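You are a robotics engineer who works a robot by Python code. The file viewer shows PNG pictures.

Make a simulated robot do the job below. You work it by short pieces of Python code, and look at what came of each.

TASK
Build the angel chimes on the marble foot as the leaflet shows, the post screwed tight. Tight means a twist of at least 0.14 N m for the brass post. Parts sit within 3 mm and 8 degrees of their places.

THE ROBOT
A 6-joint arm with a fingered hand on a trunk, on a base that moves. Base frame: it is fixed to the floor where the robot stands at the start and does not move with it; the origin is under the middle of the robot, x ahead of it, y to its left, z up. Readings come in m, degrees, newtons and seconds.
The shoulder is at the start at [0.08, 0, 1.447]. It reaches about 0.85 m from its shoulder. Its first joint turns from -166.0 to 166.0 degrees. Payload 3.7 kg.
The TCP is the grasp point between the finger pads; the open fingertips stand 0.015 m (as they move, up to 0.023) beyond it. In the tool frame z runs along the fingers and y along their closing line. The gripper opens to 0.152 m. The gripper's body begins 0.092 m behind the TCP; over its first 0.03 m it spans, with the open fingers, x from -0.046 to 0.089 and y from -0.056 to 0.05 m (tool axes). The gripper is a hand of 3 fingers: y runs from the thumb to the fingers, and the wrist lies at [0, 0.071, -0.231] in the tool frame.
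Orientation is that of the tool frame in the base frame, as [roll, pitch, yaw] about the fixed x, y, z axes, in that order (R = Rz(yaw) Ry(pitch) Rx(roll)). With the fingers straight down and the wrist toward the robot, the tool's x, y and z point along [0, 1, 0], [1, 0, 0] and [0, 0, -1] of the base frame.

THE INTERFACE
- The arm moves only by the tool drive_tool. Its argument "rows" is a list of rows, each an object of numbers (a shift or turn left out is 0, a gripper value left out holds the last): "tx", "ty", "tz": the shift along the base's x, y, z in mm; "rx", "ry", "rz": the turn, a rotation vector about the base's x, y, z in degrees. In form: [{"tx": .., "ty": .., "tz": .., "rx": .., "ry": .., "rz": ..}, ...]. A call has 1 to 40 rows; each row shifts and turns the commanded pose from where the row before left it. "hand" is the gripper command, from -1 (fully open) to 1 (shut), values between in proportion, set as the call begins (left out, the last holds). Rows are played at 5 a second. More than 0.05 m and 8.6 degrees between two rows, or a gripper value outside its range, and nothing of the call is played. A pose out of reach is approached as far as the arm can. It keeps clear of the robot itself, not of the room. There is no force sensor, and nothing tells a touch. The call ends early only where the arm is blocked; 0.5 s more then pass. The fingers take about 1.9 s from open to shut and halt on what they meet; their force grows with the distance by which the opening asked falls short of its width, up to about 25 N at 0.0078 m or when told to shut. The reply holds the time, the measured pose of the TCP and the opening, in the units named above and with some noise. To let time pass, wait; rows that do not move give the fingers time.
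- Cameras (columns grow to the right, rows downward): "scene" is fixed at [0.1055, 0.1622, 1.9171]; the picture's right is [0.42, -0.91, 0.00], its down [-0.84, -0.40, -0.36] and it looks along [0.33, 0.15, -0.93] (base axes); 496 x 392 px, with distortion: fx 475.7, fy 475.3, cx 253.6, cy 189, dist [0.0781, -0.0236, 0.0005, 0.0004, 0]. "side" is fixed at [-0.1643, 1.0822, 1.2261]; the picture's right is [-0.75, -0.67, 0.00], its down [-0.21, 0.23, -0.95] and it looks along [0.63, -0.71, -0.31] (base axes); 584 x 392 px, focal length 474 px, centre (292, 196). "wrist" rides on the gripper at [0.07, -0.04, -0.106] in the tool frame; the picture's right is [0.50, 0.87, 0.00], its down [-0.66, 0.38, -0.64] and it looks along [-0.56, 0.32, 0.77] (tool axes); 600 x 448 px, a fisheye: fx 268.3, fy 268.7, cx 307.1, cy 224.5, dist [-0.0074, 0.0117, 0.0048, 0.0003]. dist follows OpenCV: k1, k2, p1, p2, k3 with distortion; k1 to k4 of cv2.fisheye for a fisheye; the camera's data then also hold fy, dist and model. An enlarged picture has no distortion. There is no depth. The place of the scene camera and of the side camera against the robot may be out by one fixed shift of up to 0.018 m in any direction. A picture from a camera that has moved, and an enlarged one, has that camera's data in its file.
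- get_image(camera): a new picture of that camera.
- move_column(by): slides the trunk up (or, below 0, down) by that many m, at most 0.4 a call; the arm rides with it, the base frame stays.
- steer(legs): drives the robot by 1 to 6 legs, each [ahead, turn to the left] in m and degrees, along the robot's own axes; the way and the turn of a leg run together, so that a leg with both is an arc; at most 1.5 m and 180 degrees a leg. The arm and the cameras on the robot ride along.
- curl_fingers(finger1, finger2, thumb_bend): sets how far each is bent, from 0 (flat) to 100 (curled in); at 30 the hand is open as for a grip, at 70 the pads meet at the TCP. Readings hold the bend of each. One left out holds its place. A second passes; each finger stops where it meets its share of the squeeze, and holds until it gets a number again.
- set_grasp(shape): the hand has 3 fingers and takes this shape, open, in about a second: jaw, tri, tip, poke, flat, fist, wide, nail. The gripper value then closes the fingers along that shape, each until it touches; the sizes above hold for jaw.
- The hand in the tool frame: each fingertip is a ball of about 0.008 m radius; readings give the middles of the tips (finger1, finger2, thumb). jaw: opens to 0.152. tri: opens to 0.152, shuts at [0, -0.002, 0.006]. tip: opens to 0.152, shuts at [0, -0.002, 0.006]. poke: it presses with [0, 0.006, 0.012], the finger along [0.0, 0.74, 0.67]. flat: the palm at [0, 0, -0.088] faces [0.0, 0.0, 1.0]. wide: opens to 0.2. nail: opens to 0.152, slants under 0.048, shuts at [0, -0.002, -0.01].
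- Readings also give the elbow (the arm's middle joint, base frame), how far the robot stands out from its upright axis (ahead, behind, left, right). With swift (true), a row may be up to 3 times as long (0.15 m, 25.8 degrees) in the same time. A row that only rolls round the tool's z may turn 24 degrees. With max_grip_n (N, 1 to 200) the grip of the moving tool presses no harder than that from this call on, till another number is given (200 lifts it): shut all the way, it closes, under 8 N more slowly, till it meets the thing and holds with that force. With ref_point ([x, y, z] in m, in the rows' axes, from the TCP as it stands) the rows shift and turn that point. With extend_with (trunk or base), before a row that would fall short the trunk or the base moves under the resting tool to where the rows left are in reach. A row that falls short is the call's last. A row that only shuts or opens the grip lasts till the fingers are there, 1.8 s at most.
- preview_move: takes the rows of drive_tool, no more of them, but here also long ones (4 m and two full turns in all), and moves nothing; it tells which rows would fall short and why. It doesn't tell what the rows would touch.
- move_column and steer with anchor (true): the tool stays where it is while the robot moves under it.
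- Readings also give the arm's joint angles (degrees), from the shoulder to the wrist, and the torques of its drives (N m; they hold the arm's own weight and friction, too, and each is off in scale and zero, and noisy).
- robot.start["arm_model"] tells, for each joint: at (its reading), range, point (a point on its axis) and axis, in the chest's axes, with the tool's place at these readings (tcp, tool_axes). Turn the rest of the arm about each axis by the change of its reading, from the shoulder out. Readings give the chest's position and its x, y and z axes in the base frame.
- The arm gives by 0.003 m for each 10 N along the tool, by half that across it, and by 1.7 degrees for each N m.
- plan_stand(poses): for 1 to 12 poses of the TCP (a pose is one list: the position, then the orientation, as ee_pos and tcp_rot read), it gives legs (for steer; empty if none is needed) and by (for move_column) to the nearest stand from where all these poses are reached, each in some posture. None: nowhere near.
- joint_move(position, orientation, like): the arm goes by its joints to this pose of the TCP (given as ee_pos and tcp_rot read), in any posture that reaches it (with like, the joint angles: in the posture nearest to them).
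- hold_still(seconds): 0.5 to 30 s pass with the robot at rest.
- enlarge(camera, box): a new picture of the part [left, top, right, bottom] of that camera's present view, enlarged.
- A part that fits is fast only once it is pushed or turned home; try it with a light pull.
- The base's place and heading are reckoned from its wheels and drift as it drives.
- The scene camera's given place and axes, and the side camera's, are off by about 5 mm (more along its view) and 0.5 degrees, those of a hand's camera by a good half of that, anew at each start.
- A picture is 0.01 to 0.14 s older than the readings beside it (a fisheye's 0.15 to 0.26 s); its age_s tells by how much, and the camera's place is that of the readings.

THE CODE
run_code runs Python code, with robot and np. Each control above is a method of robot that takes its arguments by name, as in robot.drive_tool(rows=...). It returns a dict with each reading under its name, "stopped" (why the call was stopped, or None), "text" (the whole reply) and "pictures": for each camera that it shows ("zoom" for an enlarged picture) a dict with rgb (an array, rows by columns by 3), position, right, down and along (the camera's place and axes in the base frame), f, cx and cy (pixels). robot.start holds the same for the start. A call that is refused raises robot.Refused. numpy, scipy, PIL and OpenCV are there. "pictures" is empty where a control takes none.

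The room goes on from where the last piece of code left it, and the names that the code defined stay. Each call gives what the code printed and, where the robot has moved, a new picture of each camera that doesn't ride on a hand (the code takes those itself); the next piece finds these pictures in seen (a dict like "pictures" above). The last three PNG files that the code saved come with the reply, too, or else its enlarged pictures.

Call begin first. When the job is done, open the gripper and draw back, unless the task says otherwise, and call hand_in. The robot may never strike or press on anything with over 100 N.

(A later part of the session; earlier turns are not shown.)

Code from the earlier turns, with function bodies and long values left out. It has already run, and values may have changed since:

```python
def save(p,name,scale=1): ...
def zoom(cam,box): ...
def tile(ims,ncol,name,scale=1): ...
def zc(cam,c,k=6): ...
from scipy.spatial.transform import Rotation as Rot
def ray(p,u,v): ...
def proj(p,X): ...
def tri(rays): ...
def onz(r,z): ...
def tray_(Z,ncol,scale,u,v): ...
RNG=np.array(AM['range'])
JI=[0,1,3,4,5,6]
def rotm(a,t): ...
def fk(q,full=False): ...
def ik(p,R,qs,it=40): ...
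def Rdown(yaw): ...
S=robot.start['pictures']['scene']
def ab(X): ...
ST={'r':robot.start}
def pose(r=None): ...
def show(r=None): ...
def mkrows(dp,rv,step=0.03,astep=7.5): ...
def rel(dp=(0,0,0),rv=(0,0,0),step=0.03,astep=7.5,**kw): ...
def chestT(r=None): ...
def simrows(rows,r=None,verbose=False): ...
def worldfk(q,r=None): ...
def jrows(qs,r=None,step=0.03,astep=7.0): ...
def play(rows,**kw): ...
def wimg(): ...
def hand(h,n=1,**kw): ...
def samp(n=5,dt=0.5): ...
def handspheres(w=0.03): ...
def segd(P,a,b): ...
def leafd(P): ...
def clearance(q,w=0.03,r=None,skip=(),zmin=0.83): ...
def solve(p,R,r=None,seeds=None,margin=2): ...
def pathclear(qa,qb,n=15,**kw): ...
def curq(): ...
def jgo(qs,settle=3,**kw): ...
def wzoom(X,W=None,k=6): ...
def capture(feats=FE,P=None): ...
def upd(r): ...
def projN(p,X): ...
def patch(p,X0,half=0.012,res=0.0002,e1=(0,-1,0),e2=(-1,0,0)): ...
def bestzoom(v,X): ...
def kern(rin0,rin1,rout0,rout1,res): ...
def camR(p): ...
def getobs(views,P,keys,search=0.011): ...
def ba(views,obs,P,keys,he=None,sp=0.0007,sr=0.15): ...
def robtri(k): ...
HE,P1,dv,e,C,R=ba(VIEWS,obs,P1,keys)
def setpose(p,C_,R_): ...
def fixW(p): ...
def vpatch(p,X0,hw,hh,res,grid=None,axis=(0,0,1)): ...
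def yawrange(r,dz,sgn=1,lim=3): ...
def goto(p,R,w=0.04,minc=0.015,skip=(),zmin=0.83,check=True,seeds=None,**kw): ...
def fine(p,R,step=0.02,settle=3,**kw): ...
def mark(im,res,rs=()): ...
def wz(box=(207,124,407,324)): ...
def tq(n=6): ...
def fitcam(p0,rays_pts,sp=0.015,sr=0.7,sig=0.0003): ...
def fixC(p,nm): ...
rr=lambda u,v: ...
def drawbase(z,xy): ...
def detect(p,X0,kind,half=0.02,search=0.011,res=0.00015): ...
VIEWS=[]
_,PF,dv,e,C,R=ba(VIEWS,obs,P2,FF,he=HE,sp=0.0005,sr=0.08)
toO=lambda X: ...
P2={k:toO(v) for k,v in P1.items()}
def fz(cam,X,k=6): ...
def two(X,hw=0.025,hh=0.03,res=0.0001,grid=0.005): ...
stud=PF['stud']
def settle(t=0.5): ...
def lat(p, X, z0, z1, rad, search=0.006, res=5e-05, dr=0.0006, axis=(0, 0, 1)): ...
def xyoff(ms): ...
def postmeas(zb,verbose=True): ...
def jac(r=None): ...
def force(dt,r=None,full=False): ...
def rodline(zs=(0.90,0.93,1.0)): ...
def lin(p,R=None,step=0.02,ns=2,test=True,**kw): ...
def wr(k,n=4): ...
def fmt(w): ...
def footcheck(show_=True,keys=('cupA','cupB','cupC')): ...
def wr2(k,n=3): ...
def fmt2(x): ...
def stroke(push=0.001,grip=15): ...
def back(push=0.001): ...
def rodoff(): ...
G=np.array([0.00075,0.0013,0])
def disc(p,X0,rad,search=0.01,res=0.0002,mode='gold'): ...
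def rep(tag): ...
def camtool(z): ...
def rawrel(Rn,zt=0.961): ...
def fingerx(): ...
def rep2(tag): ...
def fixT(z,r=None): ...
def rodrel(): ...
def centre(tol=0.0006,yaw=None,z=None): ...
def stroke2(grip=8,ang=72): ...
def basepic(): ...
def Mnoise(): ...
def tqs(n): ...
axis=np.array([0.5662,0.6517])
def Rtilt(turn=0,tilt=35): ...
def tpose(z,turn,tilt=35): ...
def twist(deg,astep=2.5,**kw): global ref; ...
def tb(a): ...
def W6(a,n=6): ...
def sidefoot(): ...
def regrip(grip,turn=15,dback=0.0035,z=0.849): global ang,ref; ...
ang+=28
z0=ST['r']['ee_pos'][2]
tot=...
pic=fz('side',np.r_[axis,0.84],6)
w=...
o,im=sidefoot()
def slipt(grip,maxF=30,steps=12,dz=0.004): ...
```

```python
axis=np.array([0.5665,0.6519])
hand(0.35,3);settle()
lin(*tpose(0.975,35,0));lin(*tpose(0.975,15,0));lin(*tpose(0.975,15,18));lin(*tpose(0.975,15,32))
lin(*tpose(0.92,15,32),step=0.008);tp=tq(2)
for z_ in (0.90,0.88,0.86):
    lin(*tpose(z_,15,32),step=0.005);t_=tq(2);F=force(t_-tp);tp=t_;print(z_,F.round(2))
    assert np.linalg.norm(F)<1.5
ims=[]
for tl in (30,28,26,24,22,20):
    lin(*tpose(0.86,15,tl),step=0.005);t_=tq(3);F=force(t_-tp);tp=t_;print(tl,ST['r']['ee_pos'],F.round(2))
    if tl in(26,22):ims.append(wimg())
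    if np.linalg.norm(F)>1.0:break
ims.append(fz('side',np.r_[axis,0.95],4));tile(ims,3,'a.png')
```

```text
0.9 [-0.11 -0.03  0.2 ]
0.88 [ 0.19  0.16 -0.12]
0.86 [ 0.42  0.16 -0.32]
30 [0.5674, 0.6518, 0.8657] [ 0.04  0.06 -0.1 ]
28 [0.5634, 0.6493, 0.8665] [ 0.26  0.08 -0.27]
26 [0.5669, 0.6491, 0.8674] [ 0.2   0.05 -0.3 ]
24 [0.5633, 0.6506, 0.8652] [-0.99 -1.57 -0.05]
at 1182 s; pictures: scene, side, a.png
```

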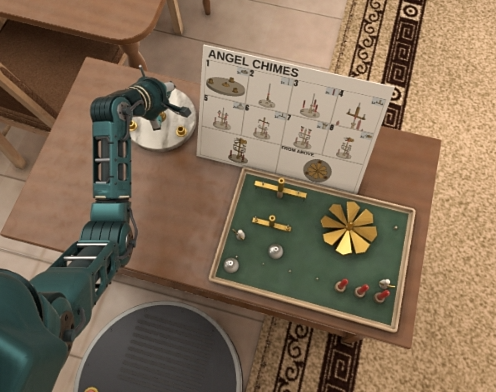

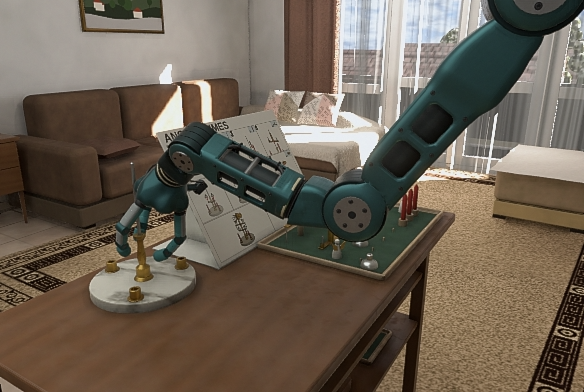

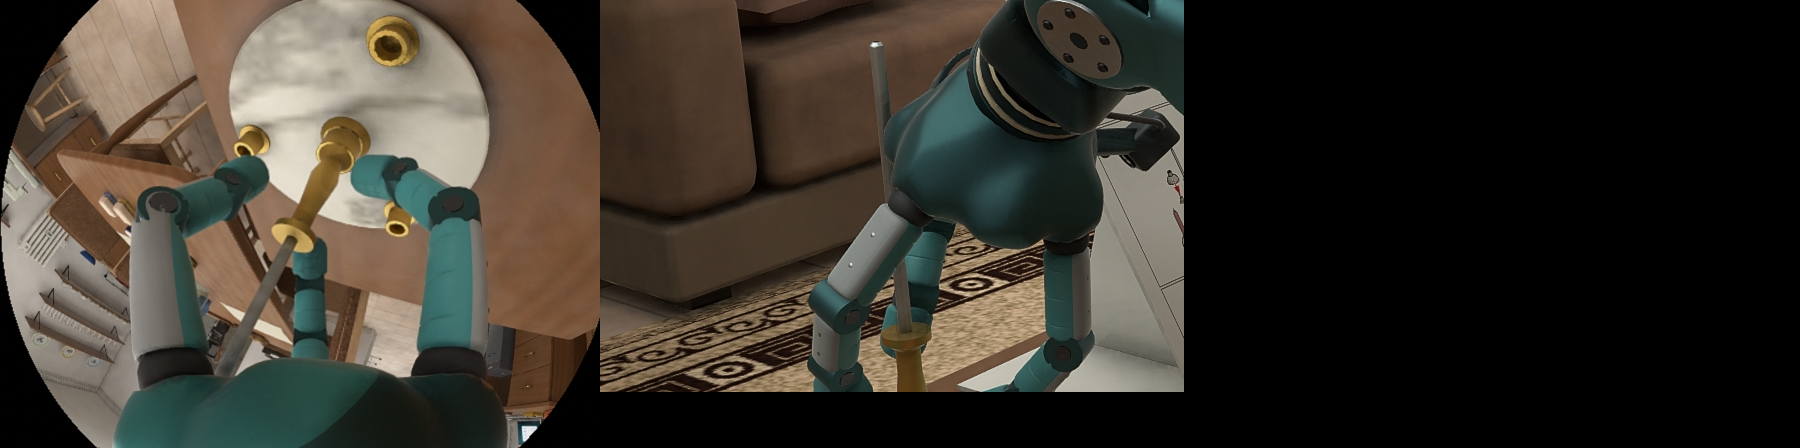

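```python
GAP=np.array([np.cos(np.radians(210)),np.sin(np.radians(210)),0])
def bpose(z,turn,tilt=24.5,d=0.005):
    R_=Rtilt(turn,tilt);return np.r_[axis,z]-R_@(G+d*GAP+[0,0,0.006]),R_
lin(*bpose(0.85,15));hand(0.52,4);settle();lin(*bpose(0.845,15));tp=tq(3)
for z_ in (0.836,0.830,0.825):
    lin(*bpose(z_,15),step=0.003);t_=tq(2);F=force(t_-tp);print(z_,ST['r']['ee_pos'],bpose(z_,15)[0],F.round(2))
    if np.linalg.norm(F)>1.5:break
tile([fz('side',np.r_[axis,0.83],6),fixT(zoom('wrist',(237,110,377,250)))],2,'a.png',1.05)
```

```text
0.836 [0.5624, 0.6487, 0.8381] [0.5622 0.6479 0.8399] [ 0.04  0.09 -0.19]
0.83 [0.5619, 0.6467, 0.8342] [0.5622 0.6479 0.8339] [ 0.21  0.16 -0.04]
0.825 [0.563, 0.6481, 0.8302] [0.5622 0.6479 0.8289] [ 0.38  0.24 -0.3 ]
at 1196 s; pictures: scene, side, a.png
```

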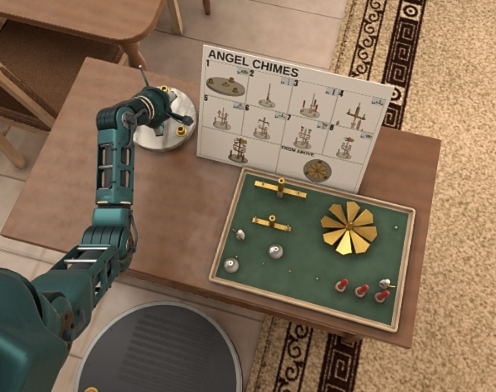

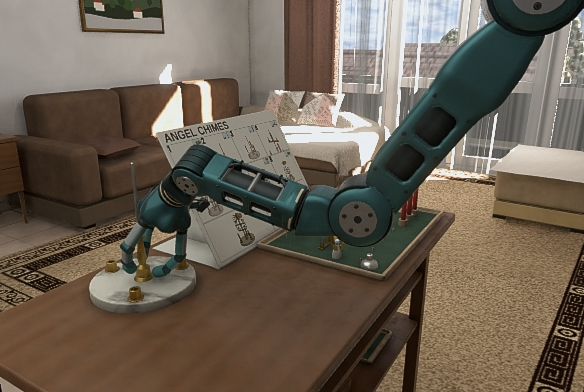

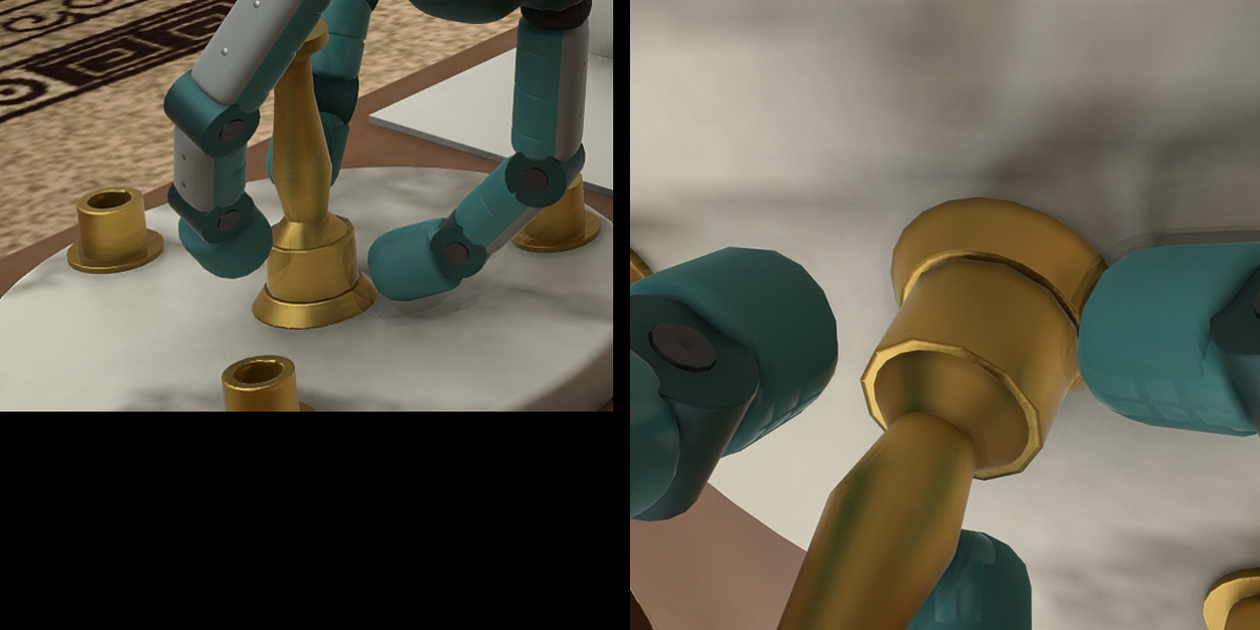

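```python
o,im0=sidefoot();print(np.array(o))
for i in range(3):
    rel([0,0,-0.001]);settle();F=force(tq(2)-tp);print(ST['r']['ee_pos'],F.round(2))
    if F[2]>0.6:break
B=tq(5)
hand(1,8,max_grip_n=5);settle();print(ST['r']['gripper_width'],ST['r']['fingertips'],fmt(force(tq(3)-B,full=True)),ST['r']['ee_pos'])
hand(1,6,max_grip_n=14);settle();print(ST['r']['gripper_width'],ST['r']['fingertips'],fmt(force(tq(3)-B,full=True)),ST['r']['ee_pos'])
tile([fz('side',np.r_[axis,0.83],6),fixT(zoom('wrist',(237,110,377,250))),im0],3,'a.png',1.05)
```

```text
[ 1.2  -0.35  1.4 ]
[0.5629, 0.6479, 0.829] [0.07 0.19 0.  ]
[0.5629, 0.6479, 0.8289] [ 0.22  0.2  -0.12]
[0.5634, 0.6479, 0.8275] [ 0.31  0.24 -0.27]
0.0175 [[0.0132, 0.0087, 0.0056], [-0.0133, 0.0077, 0.0056], [0.0001, -0.015, 0.0055]] F [0.22 0.07 1.9 ]  M [ 0.008 -0.202 -0.055] [0.5627, 0.647, 0.8292]
0.0173 [[0.0132, 0.0087, 0.0056], [-0.0133, 0.0077, 0.0056], [0.0002, -0.0144, 0.0055]] F [ 0.22 -0.26  2.37]  M [-0.068 -0.118 -0.112] [0.5627, 0.6467, 0.8294]
at 1213 s; pictures: scene, side, a.png
```

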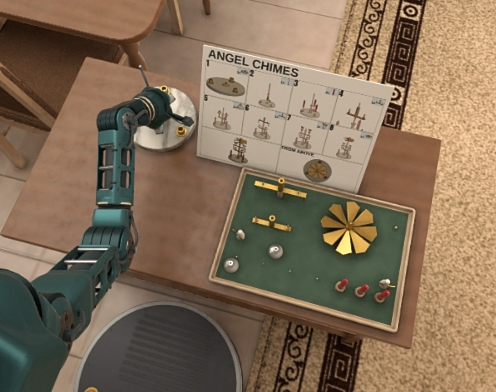

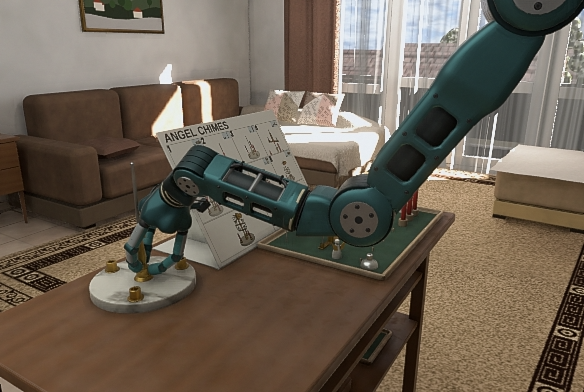

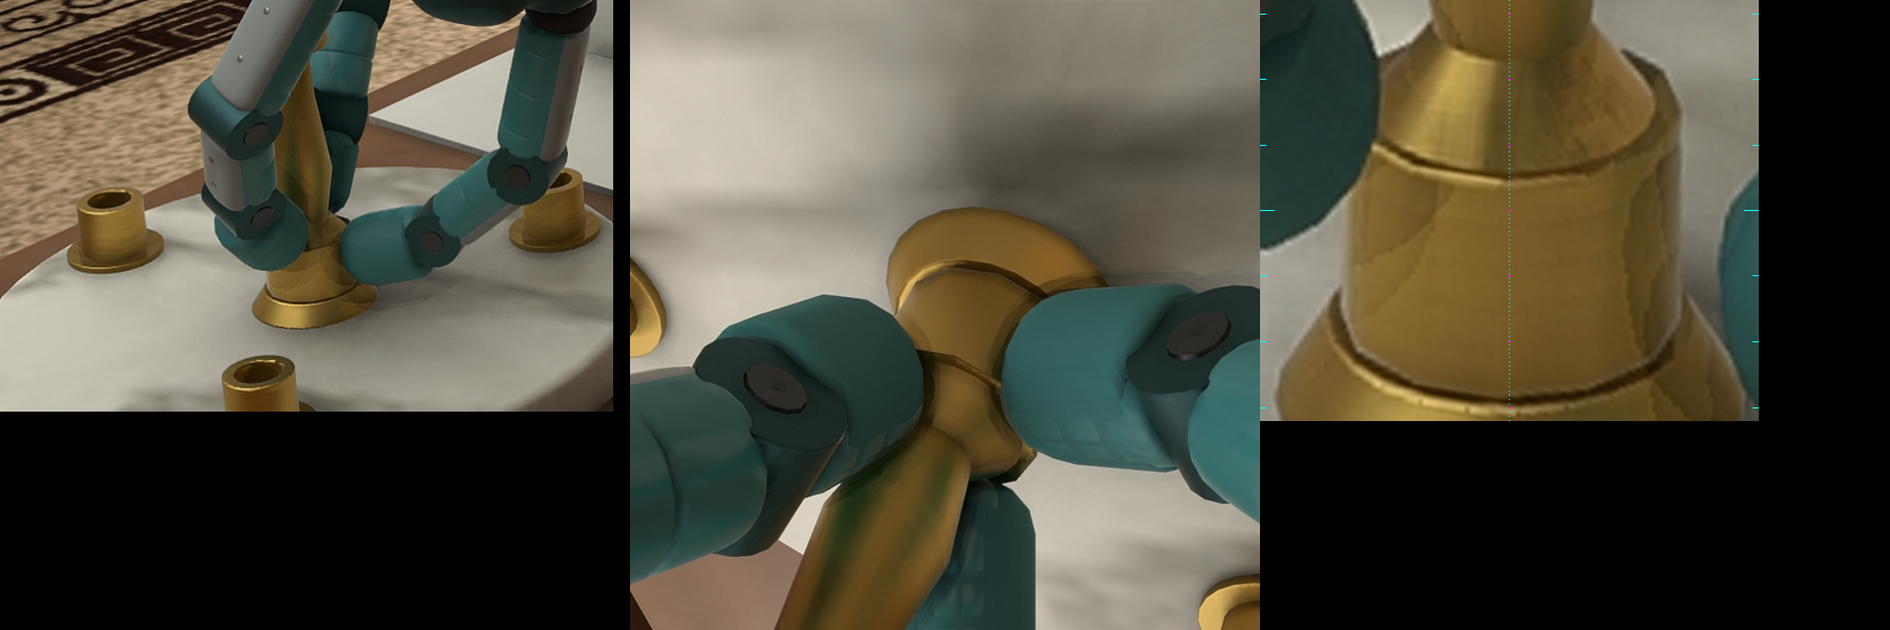

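```python
hand(0.56,4);settle();print(ST['r']['gripper_width'],force(tq(2)-B).round(2))
lin(*bpose(0.823,15));B=tq(3);print(ST['r']['ee_pos'],force(B-tp).round(2))
for i in range(9):
    rel([0,0,-0.001]);settle();F=force(tq(2)-B);print(ST['r']['ee_pos'],F.round(2))
    if F[2]>0.8 or np.linalg.norm(F)>2:break
pic=fz('side',np.r_[axis,0.83],6)
hand(1,8,max_grip_n=5);settle();print(ST['r']['gripper_width'],ST['r']['fingertips'],fmt(force(tq(3)-B,full=True)),ST['r']['ee_pos'])
tile([pic,fz('side',np.r_[axis,0.83],6),fixT(zoom('wrist',(237,110,377,250)))],3,'a.png',1.05)
```

```text
0.0335 [-0.04 -0.03  0.08]
[0.5638, 0.6478, 0.8285] [-0.1  -0.03 -0.25]
[0.5625, 0.648, 0.8277] [-0.24 -0.14  0.62]
[0.5623, 0.6494, 0.8257] [ 0.15 -0.26  0.19]
[0.563, 0.6489, 0.8255] [ 0.16 -0.03  0.29]
[0.5624, 0.6482, 0.8237] [-0.12  0.01  0.44]
[0.5621, 0.6489, 0.8236] [0.21 0.08 0.22]
[0.5621, 0.6489, 0.8236] [0.26 0.08 0.12]
[0.5638, 0.6485, 0.8218] [1.46 0.39 0.51]
[0.5636, 0.6485, 0.822] [2.22 0.64 0.99]
0.0261 [[0.0177, 0.0101, 0.0061], [-0.0186, 0.0102, 0.0053], [-0.0002, -0.0215, 0.0061]] F [-1.72 -1.05  2.32]  M [-0.203  0.107 -0.076] [0.5622, 0.6483, 0.8207]
at 1239 s; pictures: scene, side, a.png
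```

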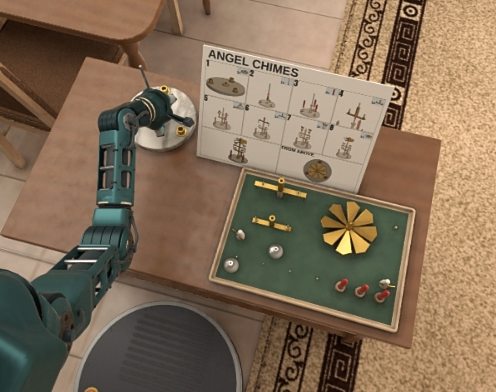

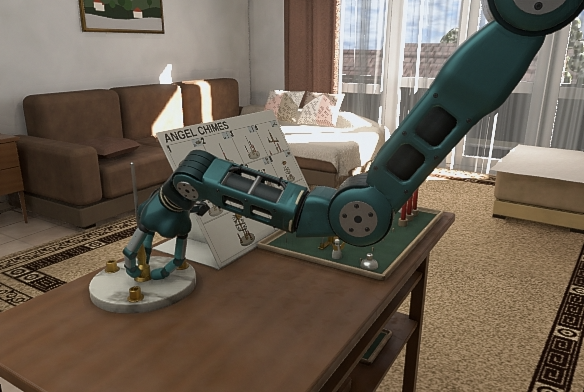

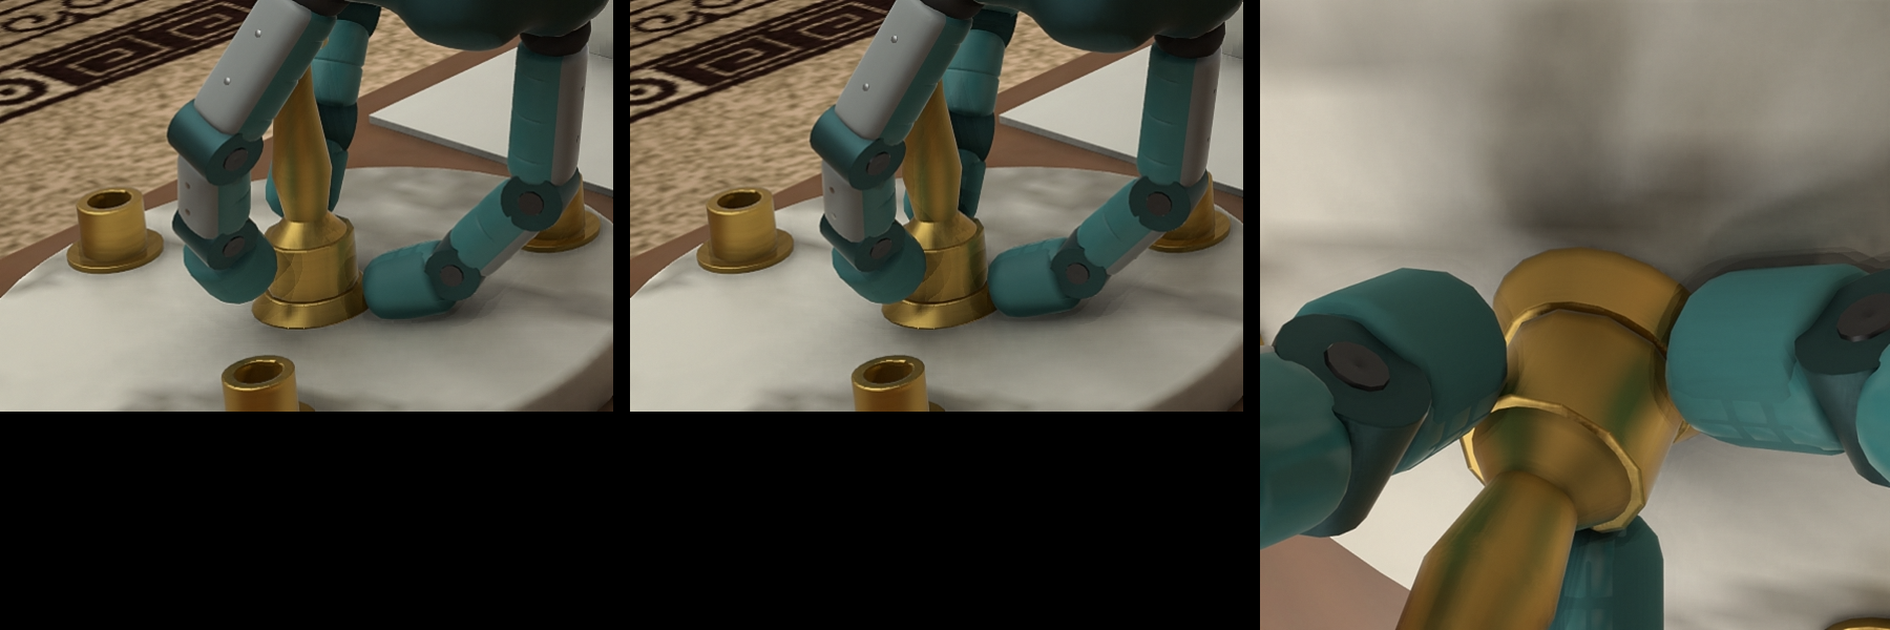

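```python
hand(0.57,3);settle()
for it in range(3):
    p_=pose()[0];tgt=np.array([0.5624,0.6482,0.8243])
    if abs(p_[2]-tgt[2])<0.0006:break
    rel([0,0,tgt[2]-p_[2]]);settle()
B=tq(4);print(ST['r']['ee_pos'],force(B-tp).round(2))
hand(1,8,max_grip_n=6);settle();print(ST['r']['gripper_width'],ST['r']['fingertips'],fmt(force(tq(3)-B,full=True)),ST['r']['ee_pos'])
hand(1,6,max_grip_n=200);settle();print(ST['r']['gripper_width'],ST['r']['fingertips'],fmt(force(tq(3)-B,full=True)),ST['r']['ee_pos'])
tile([fz('side',np.r_[axis,0.83],6),fixT(zoom('wrist',(237,110,377,250)))],3,'a.png',1.05)
```

```text
[0.562, 0.6477, 0.8245] [ 0.08  0.08 -0.27]
0.02 [[0.0153, 0.009, 0.0054], [-0.0153, 0.009, 0.0065], [0.0004, -0.0173, 0.0058]] F [ 0.39 -0.53  1.73]  M [-0.192 -0.251 -0.195] [0.5624, 0.6479, 0.8264]
0.0202 [[0.0153, 0.009, 0.0054], [-0.0143, 0.0086, 0.0064], [0.0004, -0.0173, 0.0058]] F [-0.05 -0.75  2.83]  M [-0.196 -0.316 -0.186] [0.5635, 0.6487, 0.8288]
at 1253 s; pictures: scene, side, a.png
```

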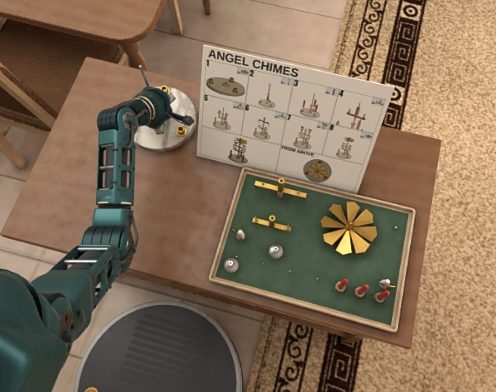

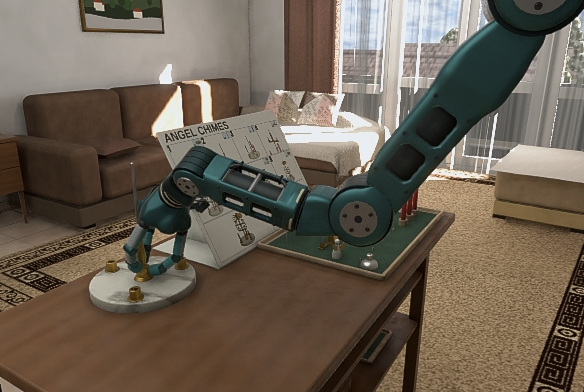

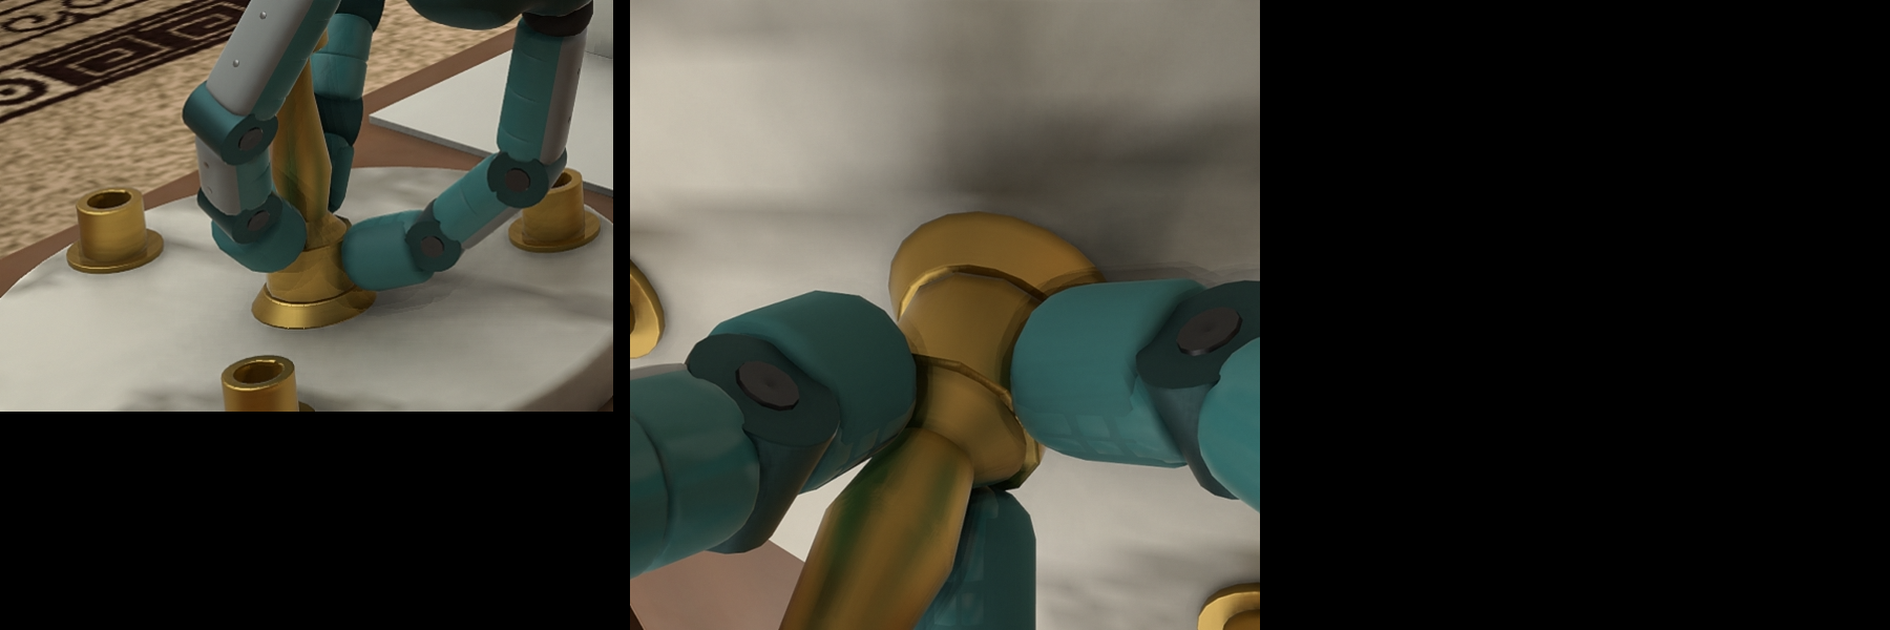

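```python
rel([0,0,-0.006],step=0.002);settle();print(ST['r']['gripper_width'],fmt(force(tq(2)-B,full=True)),ST['r']['ee_pos'])
ref=np.r_[axis,0.82]-pose()[0]
def footang():
    z=fz('side',stud+[0,0,-0.005]);return np.array([lat(z,PF[k],0.806,0.813,0.009,search=0.008,dr=0.0003)[0]*1000 for k in ('cupA','cupB')]),z
o0,z=footang();ims=[vpatch(z,np.r_[axis,0.8135],0.019,0.016,0.00008,0.005)[0]];print(o0)
for i in range(3):
    r=twist(-6,astep=2);settle();w=force(tq(2)-B-(tb(6*(i+1))-tb(0)),full=True);o,z=footang();ims.append(vpatch(z,np.r_[axis,0.8135],0.019,0.016,0.00008,0.005)[0])
    print(i,ST['r']['gripper_width'],ST['r']['ee_pos'],fmt(w),o)
    if np.abs(o-o0).max()>1.0 or np.linalg.norm(w[:2])>7:break
rel([0,0,0.004]);hand(0.52,3);rel([0,0,0.004]);settle()
o,im=sidefoot();print(np.array(o));tile(ims+[im],3,'a.png')
```

```text
0.0206 F [-2.25 -1.32  9.4 ]  M [-0.299 -0.719 -0.433] [0.5629, 0.6479, 0.8267]
[ 1.1 -0.5]
0 0.0205 [0.5625, 0.6487, 0.8271] F [-3.29 -1.43  9.77]  M [-0.148 -0.599 -0.073] [ 1.1  -0.55]
1 0.0209 [0.5615, 0.6479, 0.8269] F [-2.98 -1.33  9.92]  M [-0.335 -0.649 -0.204] [ 1.05 -0.6 ]
2 0.0211 [0.561, 0.6496, 0.8284] F [-2.16 -1.43  9.86]  M [-0.481 -0.855 -0.264] [ 1.05 -0.7 ]
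[ 1.   -0.55  1.65]
at 1266 s; pictures: scene, side, a.png
```

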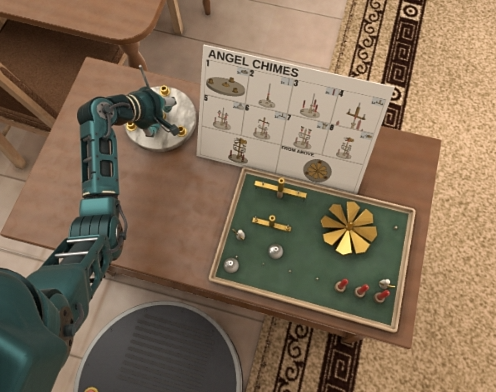

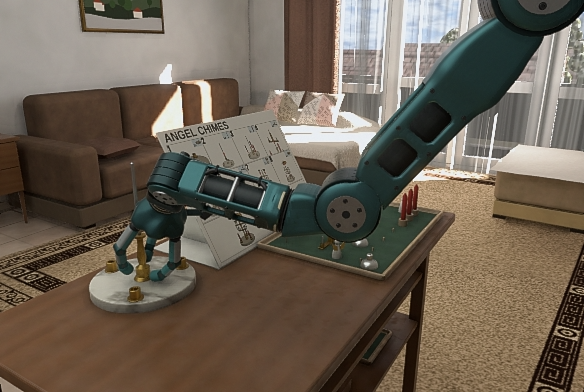

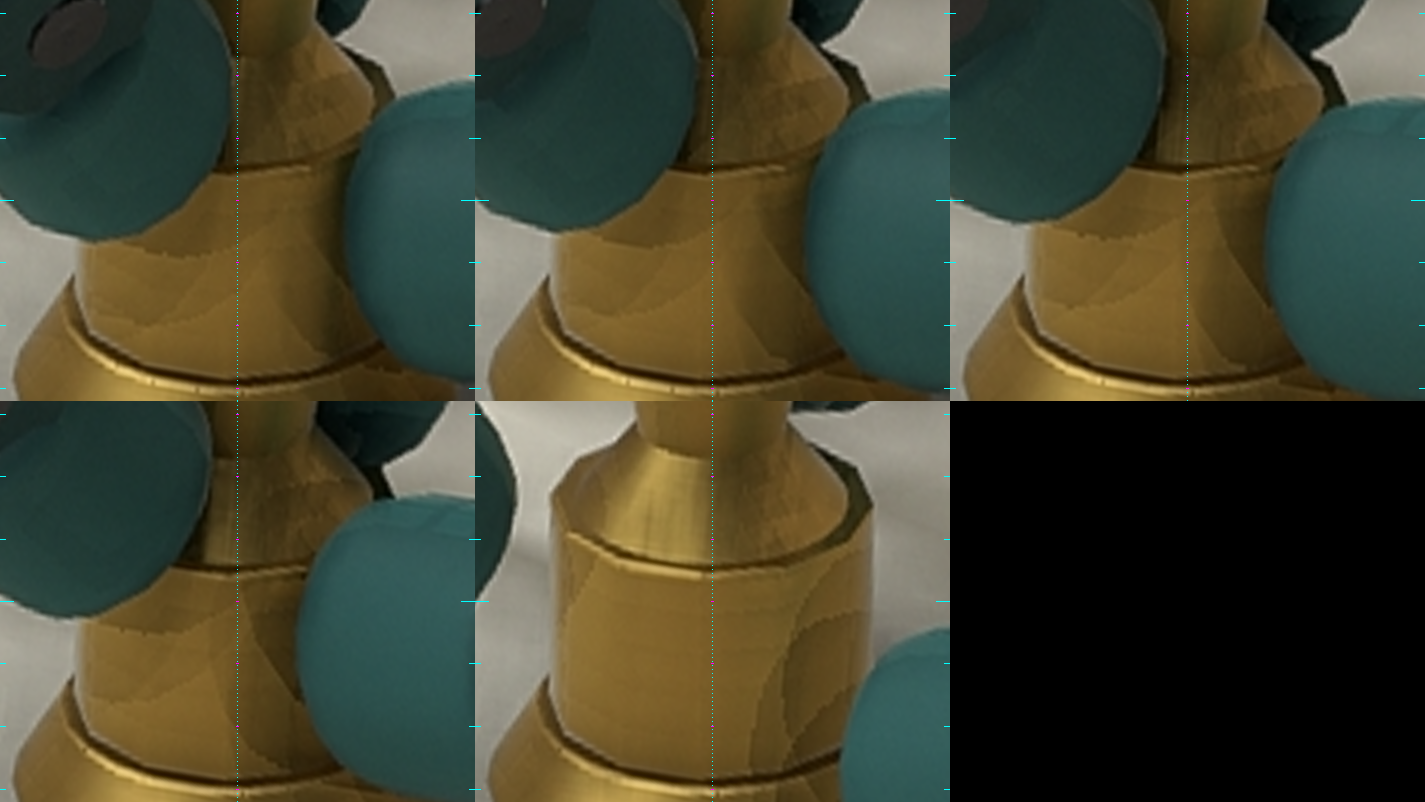

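```python
lin(*bpose(0.845,-3),step=0.004);hand(0.35,3);settle()
lin(*bpose(0.86,0,32,0.002),step=0.005)
lin(*tpose(0.985,0,32),step=0.008);lin(*tpose(0.99,10,16));lin(*tpose(1.0,20,0));lin(*tpose(1.06,20,0));show()
print(footcheck())
o,im=sidefoot();save(im,'a.png')
```

```text
t 1281.7 p [0.5658, 0.6528, 1.0648] rot [179.9, -0.1, -108.5] w 0.0485 q [-16.9, 61.9, 0.0, 69.7, -27.3, -99.7, -147.8] chest [-0.0615, 0.4261, 1.277] base [-0.064, 0.4247, 9.0]
{'cupA': [0.03, -0.98], 'cupB': [0.58, 0.83], 'cupC': [-1.02, 0.15]}
{'cupA': array([ 0.0345, -0.9837]), 'cupB': array([0.5778, 0.8256]), 'cupC': array([-1.0179,  0.1507])}
at 1282 s; pictures: scene, side, a.png
```

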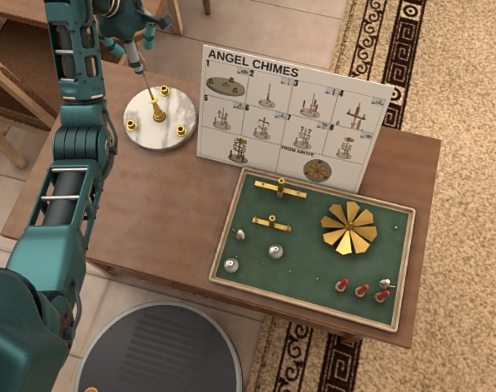

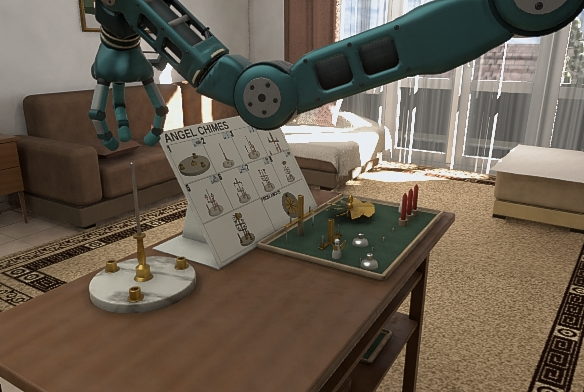

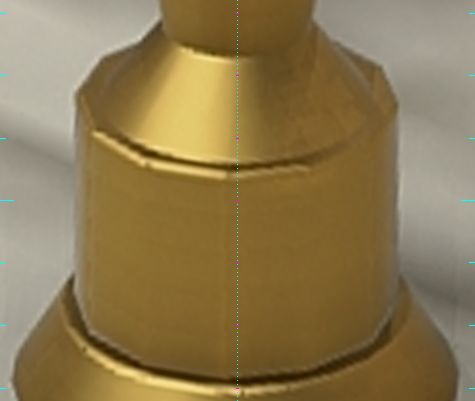

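```python
axis=np.array([0.5666,0.6522])
for k,d in {'cupA':[0.03,-0.98],'cupB':[0.58,0.83],'cupC':[-1.02,0.15]}.items():PF[k]=PF[k]+np.r_[d,0]/1000
P2.update(PF)
LEAF=[toO(x) for x in ([0.5236,0.5329,0.78],[0.6052,0.1199,0.78],[0.6711,0.5596,1.042])]
OBS={'cand':(P2['c1'],P2['c3'],0.012),'fan':(P2['fantop']-[0,0,0.07],P2['fantop']-[0,0,0.06],0.07),'up':(P2['uppinL']+[0,0,0.02],P2['uppinR']+[0,0,0.02],0.025),'low':(P2['lowtop']-[0,0,0.05],P2['lowtop'],0.01),'post':(np.r_[axis,0.8],np.r_[axis,1.022],0.004)}
upd(robot.move_column(by=0.15));settle();show()
def shoulder():
    c,C_=chestT();return (c+C_@[0.08,0,0])[:2]
def yawof(R): return np.degrees(np.arctan2(R[1,0],R[0,0]))
def cylrows(p,yaw,step=0.025):
    p0,R0=pose();s=shoulder();a0=np.arctan2(*(p0[:2]-s)[::-1]);a1=np.arctan2(*(np.array(p[:2])-s)[::-1])
    r0=np.linalg.norm(p0[:2]-s);r1=np.linalg.norm(np.array(p[:2])-s);y0=yawof(R0)
    y0+=360*round((yaw-y0)/360)
    n=int(np.ceil(max(np.hypot(np.hypot(max(r0,r1)*(a1-a0),r1-r0),p[2]-p0[2])/step,abs(yaw-y0)/7,1)));rows=[];pp,Rp=p0,R0
    for i in range(1,n+1):
        t=i/n;a=a0+(a1-a0)*t;r=r0+(r1-r0)*t;pn=np.r_[s+r*np.array([np.cos(a),np.sin(a)]),p0[2]+(p[2]-p0[2])*t];Rn=Rdown(y0+(yaw-y0)*t)
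        rows+=mkrows(pn-pp,np.degrees(Rot.from_matrix(Rn@Rp.T).as_rotvec()),0.045,8.3);pp,Rp=pn,Rn
    return rows
def checkrows(rows,w=0.04,skip=(),zmin=0.83,minc=0.012):
    o=simrows(rows)
    bad=[i for i,(ok,q) in enumerate(o) if not ok or any(not(RNG[j,0]+1<q[j]<RNG[j,1]-1) for j in JI) or q[3]<12]
    if bad:raise Exception('IK fails at rows %s of %d: %s'%(bad,len(rows),o[bad[0]][1].round(0)))
    c=min(clearance(q,w,skip=skip,zmin=zmin) for ok,q in o)
    if c[0]<minc:raise Exception('clearance %s'%(c,))
    return c
def cyl(p,yaw,w=0.04,step=0.025,**kw):
    rows=cylrows(p,yaw,step);c=checkrows(rows,w,**kw);play(rows+[{}]*2);settle(0.7);return c
hand(-0.2,2)
VIEWS_F=VIEWS;VIEWS=[]
TF=['bell1','bell2','lowtop','uptop','peg3','fantop','c2','angel1']
print(cyl([0.45,0.46,1.10],-115,w=0.09));show()
print(cyl([0.47,0.36,1.0],-125,w=0.09));show();capture(TF,P2)
save(VIEWS[-1]['W'],'a.png',1.5)
```

```text
t 1284.6 p [0.5669, 0.6521, 1.2134] rot [-180.0, -0.1, -108.5] w 0.0485 q [-16.9, 62.1, 0.0, 69.6, -27.3, -99.7, -147.8] chest [-0.0612, 0.4252, 1.4253] base [-0.064, 0.4247, 9.0]
(np.float64(0.13170211320270683), 'leaf')
t 1289.3 p [0.4488, 0.4616, 1.1009] rot [-179.9, 0.2, -115.4] w 0.0911 q [1.2, 27.7, 0.0, 116.7, -21.7, -108.0, -160.1] chest [-0.061, 0.4253, 1.4253] base [-0.064, 0.4247, 9.0]
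(np.float64(0.09292988446817227), 'up')
t 1291.7 p [0.4719, 0.3575, 1.0008] rot [179.9, -0.3, -124.5] w 0.0911 q [15.0, 21.6, 0.0, 100.7, -18.2, -86.4, -156.2] chest [-0.0611, 0.4252, 1.4253] base [-0.064, 0.4247, 9.0]
at 1292 s; pictures: scene, side, a.png
```

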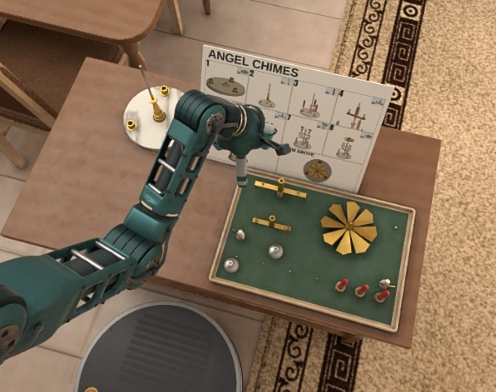

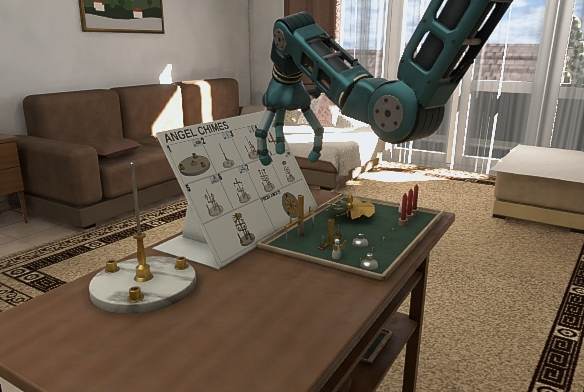

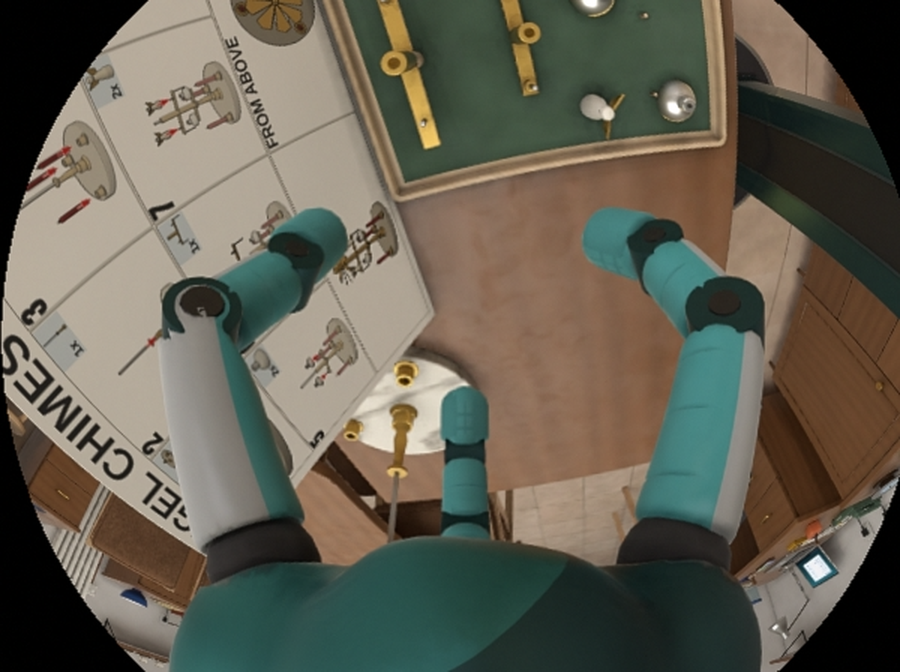

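```python
lu=LEAF[1]-LEAF[0];lu/=np.linalg.norm(lu);lv=LEAF[2]-LEAF[0];lv-=lu*(lv@lu);lv/=np.linalg.norm(lv);ln=np.cross(lu,lv)
def onleaf(uv):
    o,d=ray(fixC(S,'scene'),*uv);return o+d*((LEAF[0]-o)@ln)/(d@ln)
def leafpic(uv,half=0.042,k=3.5):
    X=onleaf(uv);z=wzoom(X,k=k)
    if z is None:return np.zeros((10,10,3),np.uint8)
    return patch(fixW(z),X,half,0.00012,lu,-lv)[0]
cyl([0.47,0.30,0.99],-165,w=0.09);hand(-1,2);settle();capture(TF,P2)
L1=leafpic((316,170));L2=leafpic((238,150));L3=leafpic((303,135))
tile([L1,L2,L3],3,'a.png',0.9)
```

```text
at 1297 s; pictures: scene, side, a.png
```

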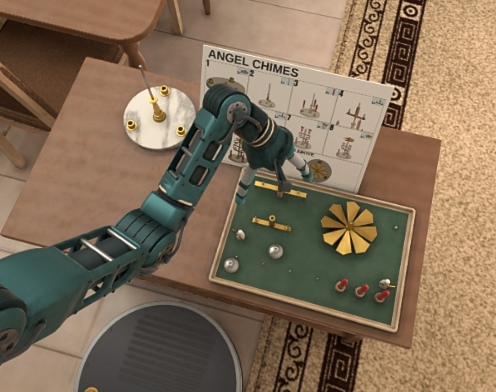

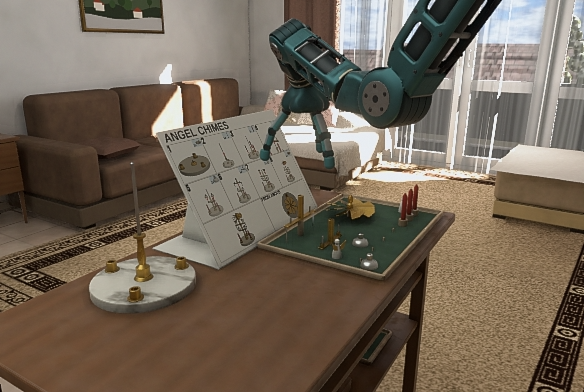

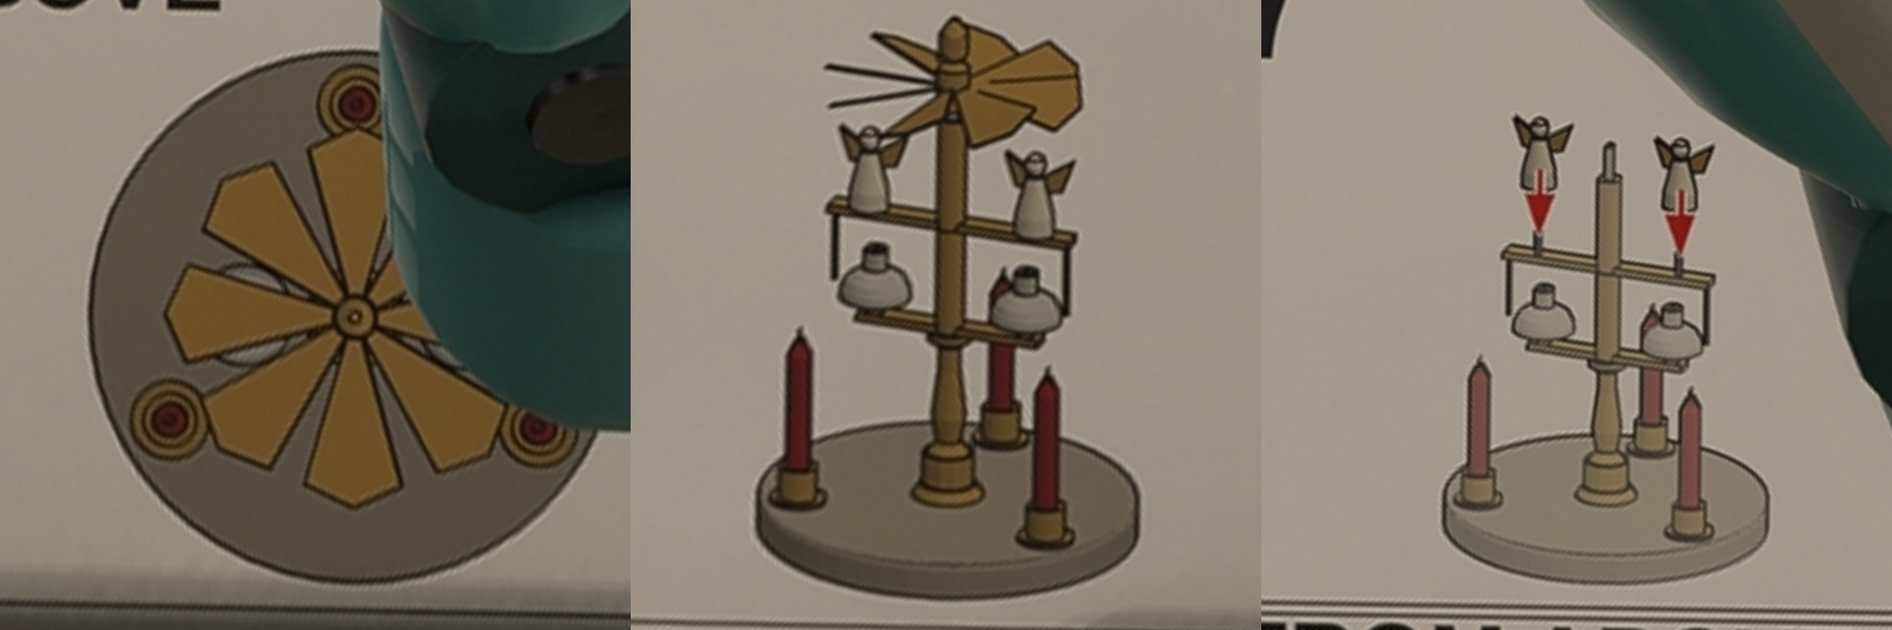

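```python
hand(0,2)
P2['angel2']=np.array([0.404,-0.036,0.827])
TF2=['bell1','lowtop','uptop','peg3','peg1','fantop','c2','angel2']
for p,yaw,ft in [([0.40,0.22,0.98],-150,TF),([0.33,0.28,0.95],-190,TF),([0.42,0.10,0.96],-165,TF2),([0.36,0.0,0.95],-160,TF2),([0.33,0.08,0.96],-200,TF2),([0.40,0.14,0.97],-195,TF2)]:
    try:
        c=cyl(p,yaw,w=0.08);capture(ft,P2);print(c,ST['r']['joint angles'])
    except Exception as e:print(p,yaw,e)
keys=['bell1','bell2','lowtop','uptop','lowpinL','lowpinR','uppinL','uppinR','peg1','peg2','peg3']
obs,ims=getobs(VIEWS,P2,keys,search=0.006);tile(ims,len(VIEWS)*2,'a.png',1.2)
_,P3,dv,e,C,R=ba(VIEWS,obs,P2,keys,he=HE,sp=0.0005,sr=0.08)
print(np.percentile(e,[50,75,90]))
for k in keys:print(k,P3[k],(P3[k]-P2[k])*1000)
```

```text
(np.float64(0.07789644602224044), 'up') [33.2, 17.5, 0.0, 102.5, -22.4, -86.2, -149.2]
(np.float64(0.09377325744457131), 'low') [24.9, 8.5, 0.0, 108.0, -41.5, -106.2, -111.9]
(np.float64(0.0779161203793308), 'cand') [44.0, 31.1, 0.0, 75.3, -25.5, -75.6, -139.8]
(np.float64(0.04900873972583006), 'cand') [58.8, 36.0, 0.0, 63.7, -15.1, -62.3, -156.9]
(np.float64(0.048536365460529654), 'cand') [50.1, 26.9, 0.0, 82.6, -37.0, -92.0, -118.6]
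(np.float64(0.06161925739575222), 'cand') [38.8, 30.0, 0.0, 78.6, -38.7, -95.1, -112.8]
[0.0645 0.1074 1.059 ]
bell1 [0.3646 0.2261 0.8123] [ 0.067   0.3028 -0.5123]
bell2 [0.2897 0.3081 0.8124] [-0.0453  0.5549 -0.4016]
lowtop [0.4216 0.2615 0.8413] [ 0.2906  0.3683 -0.486 ]
uptop [0.5005 0.2747 0.8844] [ 0.3994  0.2727 -0.3292]
lowpinL [0.4151 0.3013 0.816 ] [0.2484 0.2693 0.0703]
lowpinR [0.4284 0.2225 0.8157] [ 0.266   0.2202 -0.2703]
uppinL [0.4935 0.3187 0.8447] [ 0.5485  0.5741 -0.2004]
uppinR [0.5079 0.2317 0.8445] [ 0.4905  0.3037 -0.5527]
peg1 [0.3125 0.3039 0.7953] [-0.0444  0.426  -0.2732]
peg2 [0.3233 0.2398 0.7951] [-0.0542  0.3421 -0.4596]
peg3 [0.3341 0.1757 0.795 ] [-0.0307  0.1507 -0.5696]
at 1317 s; pictures: scene, side, a.png
```

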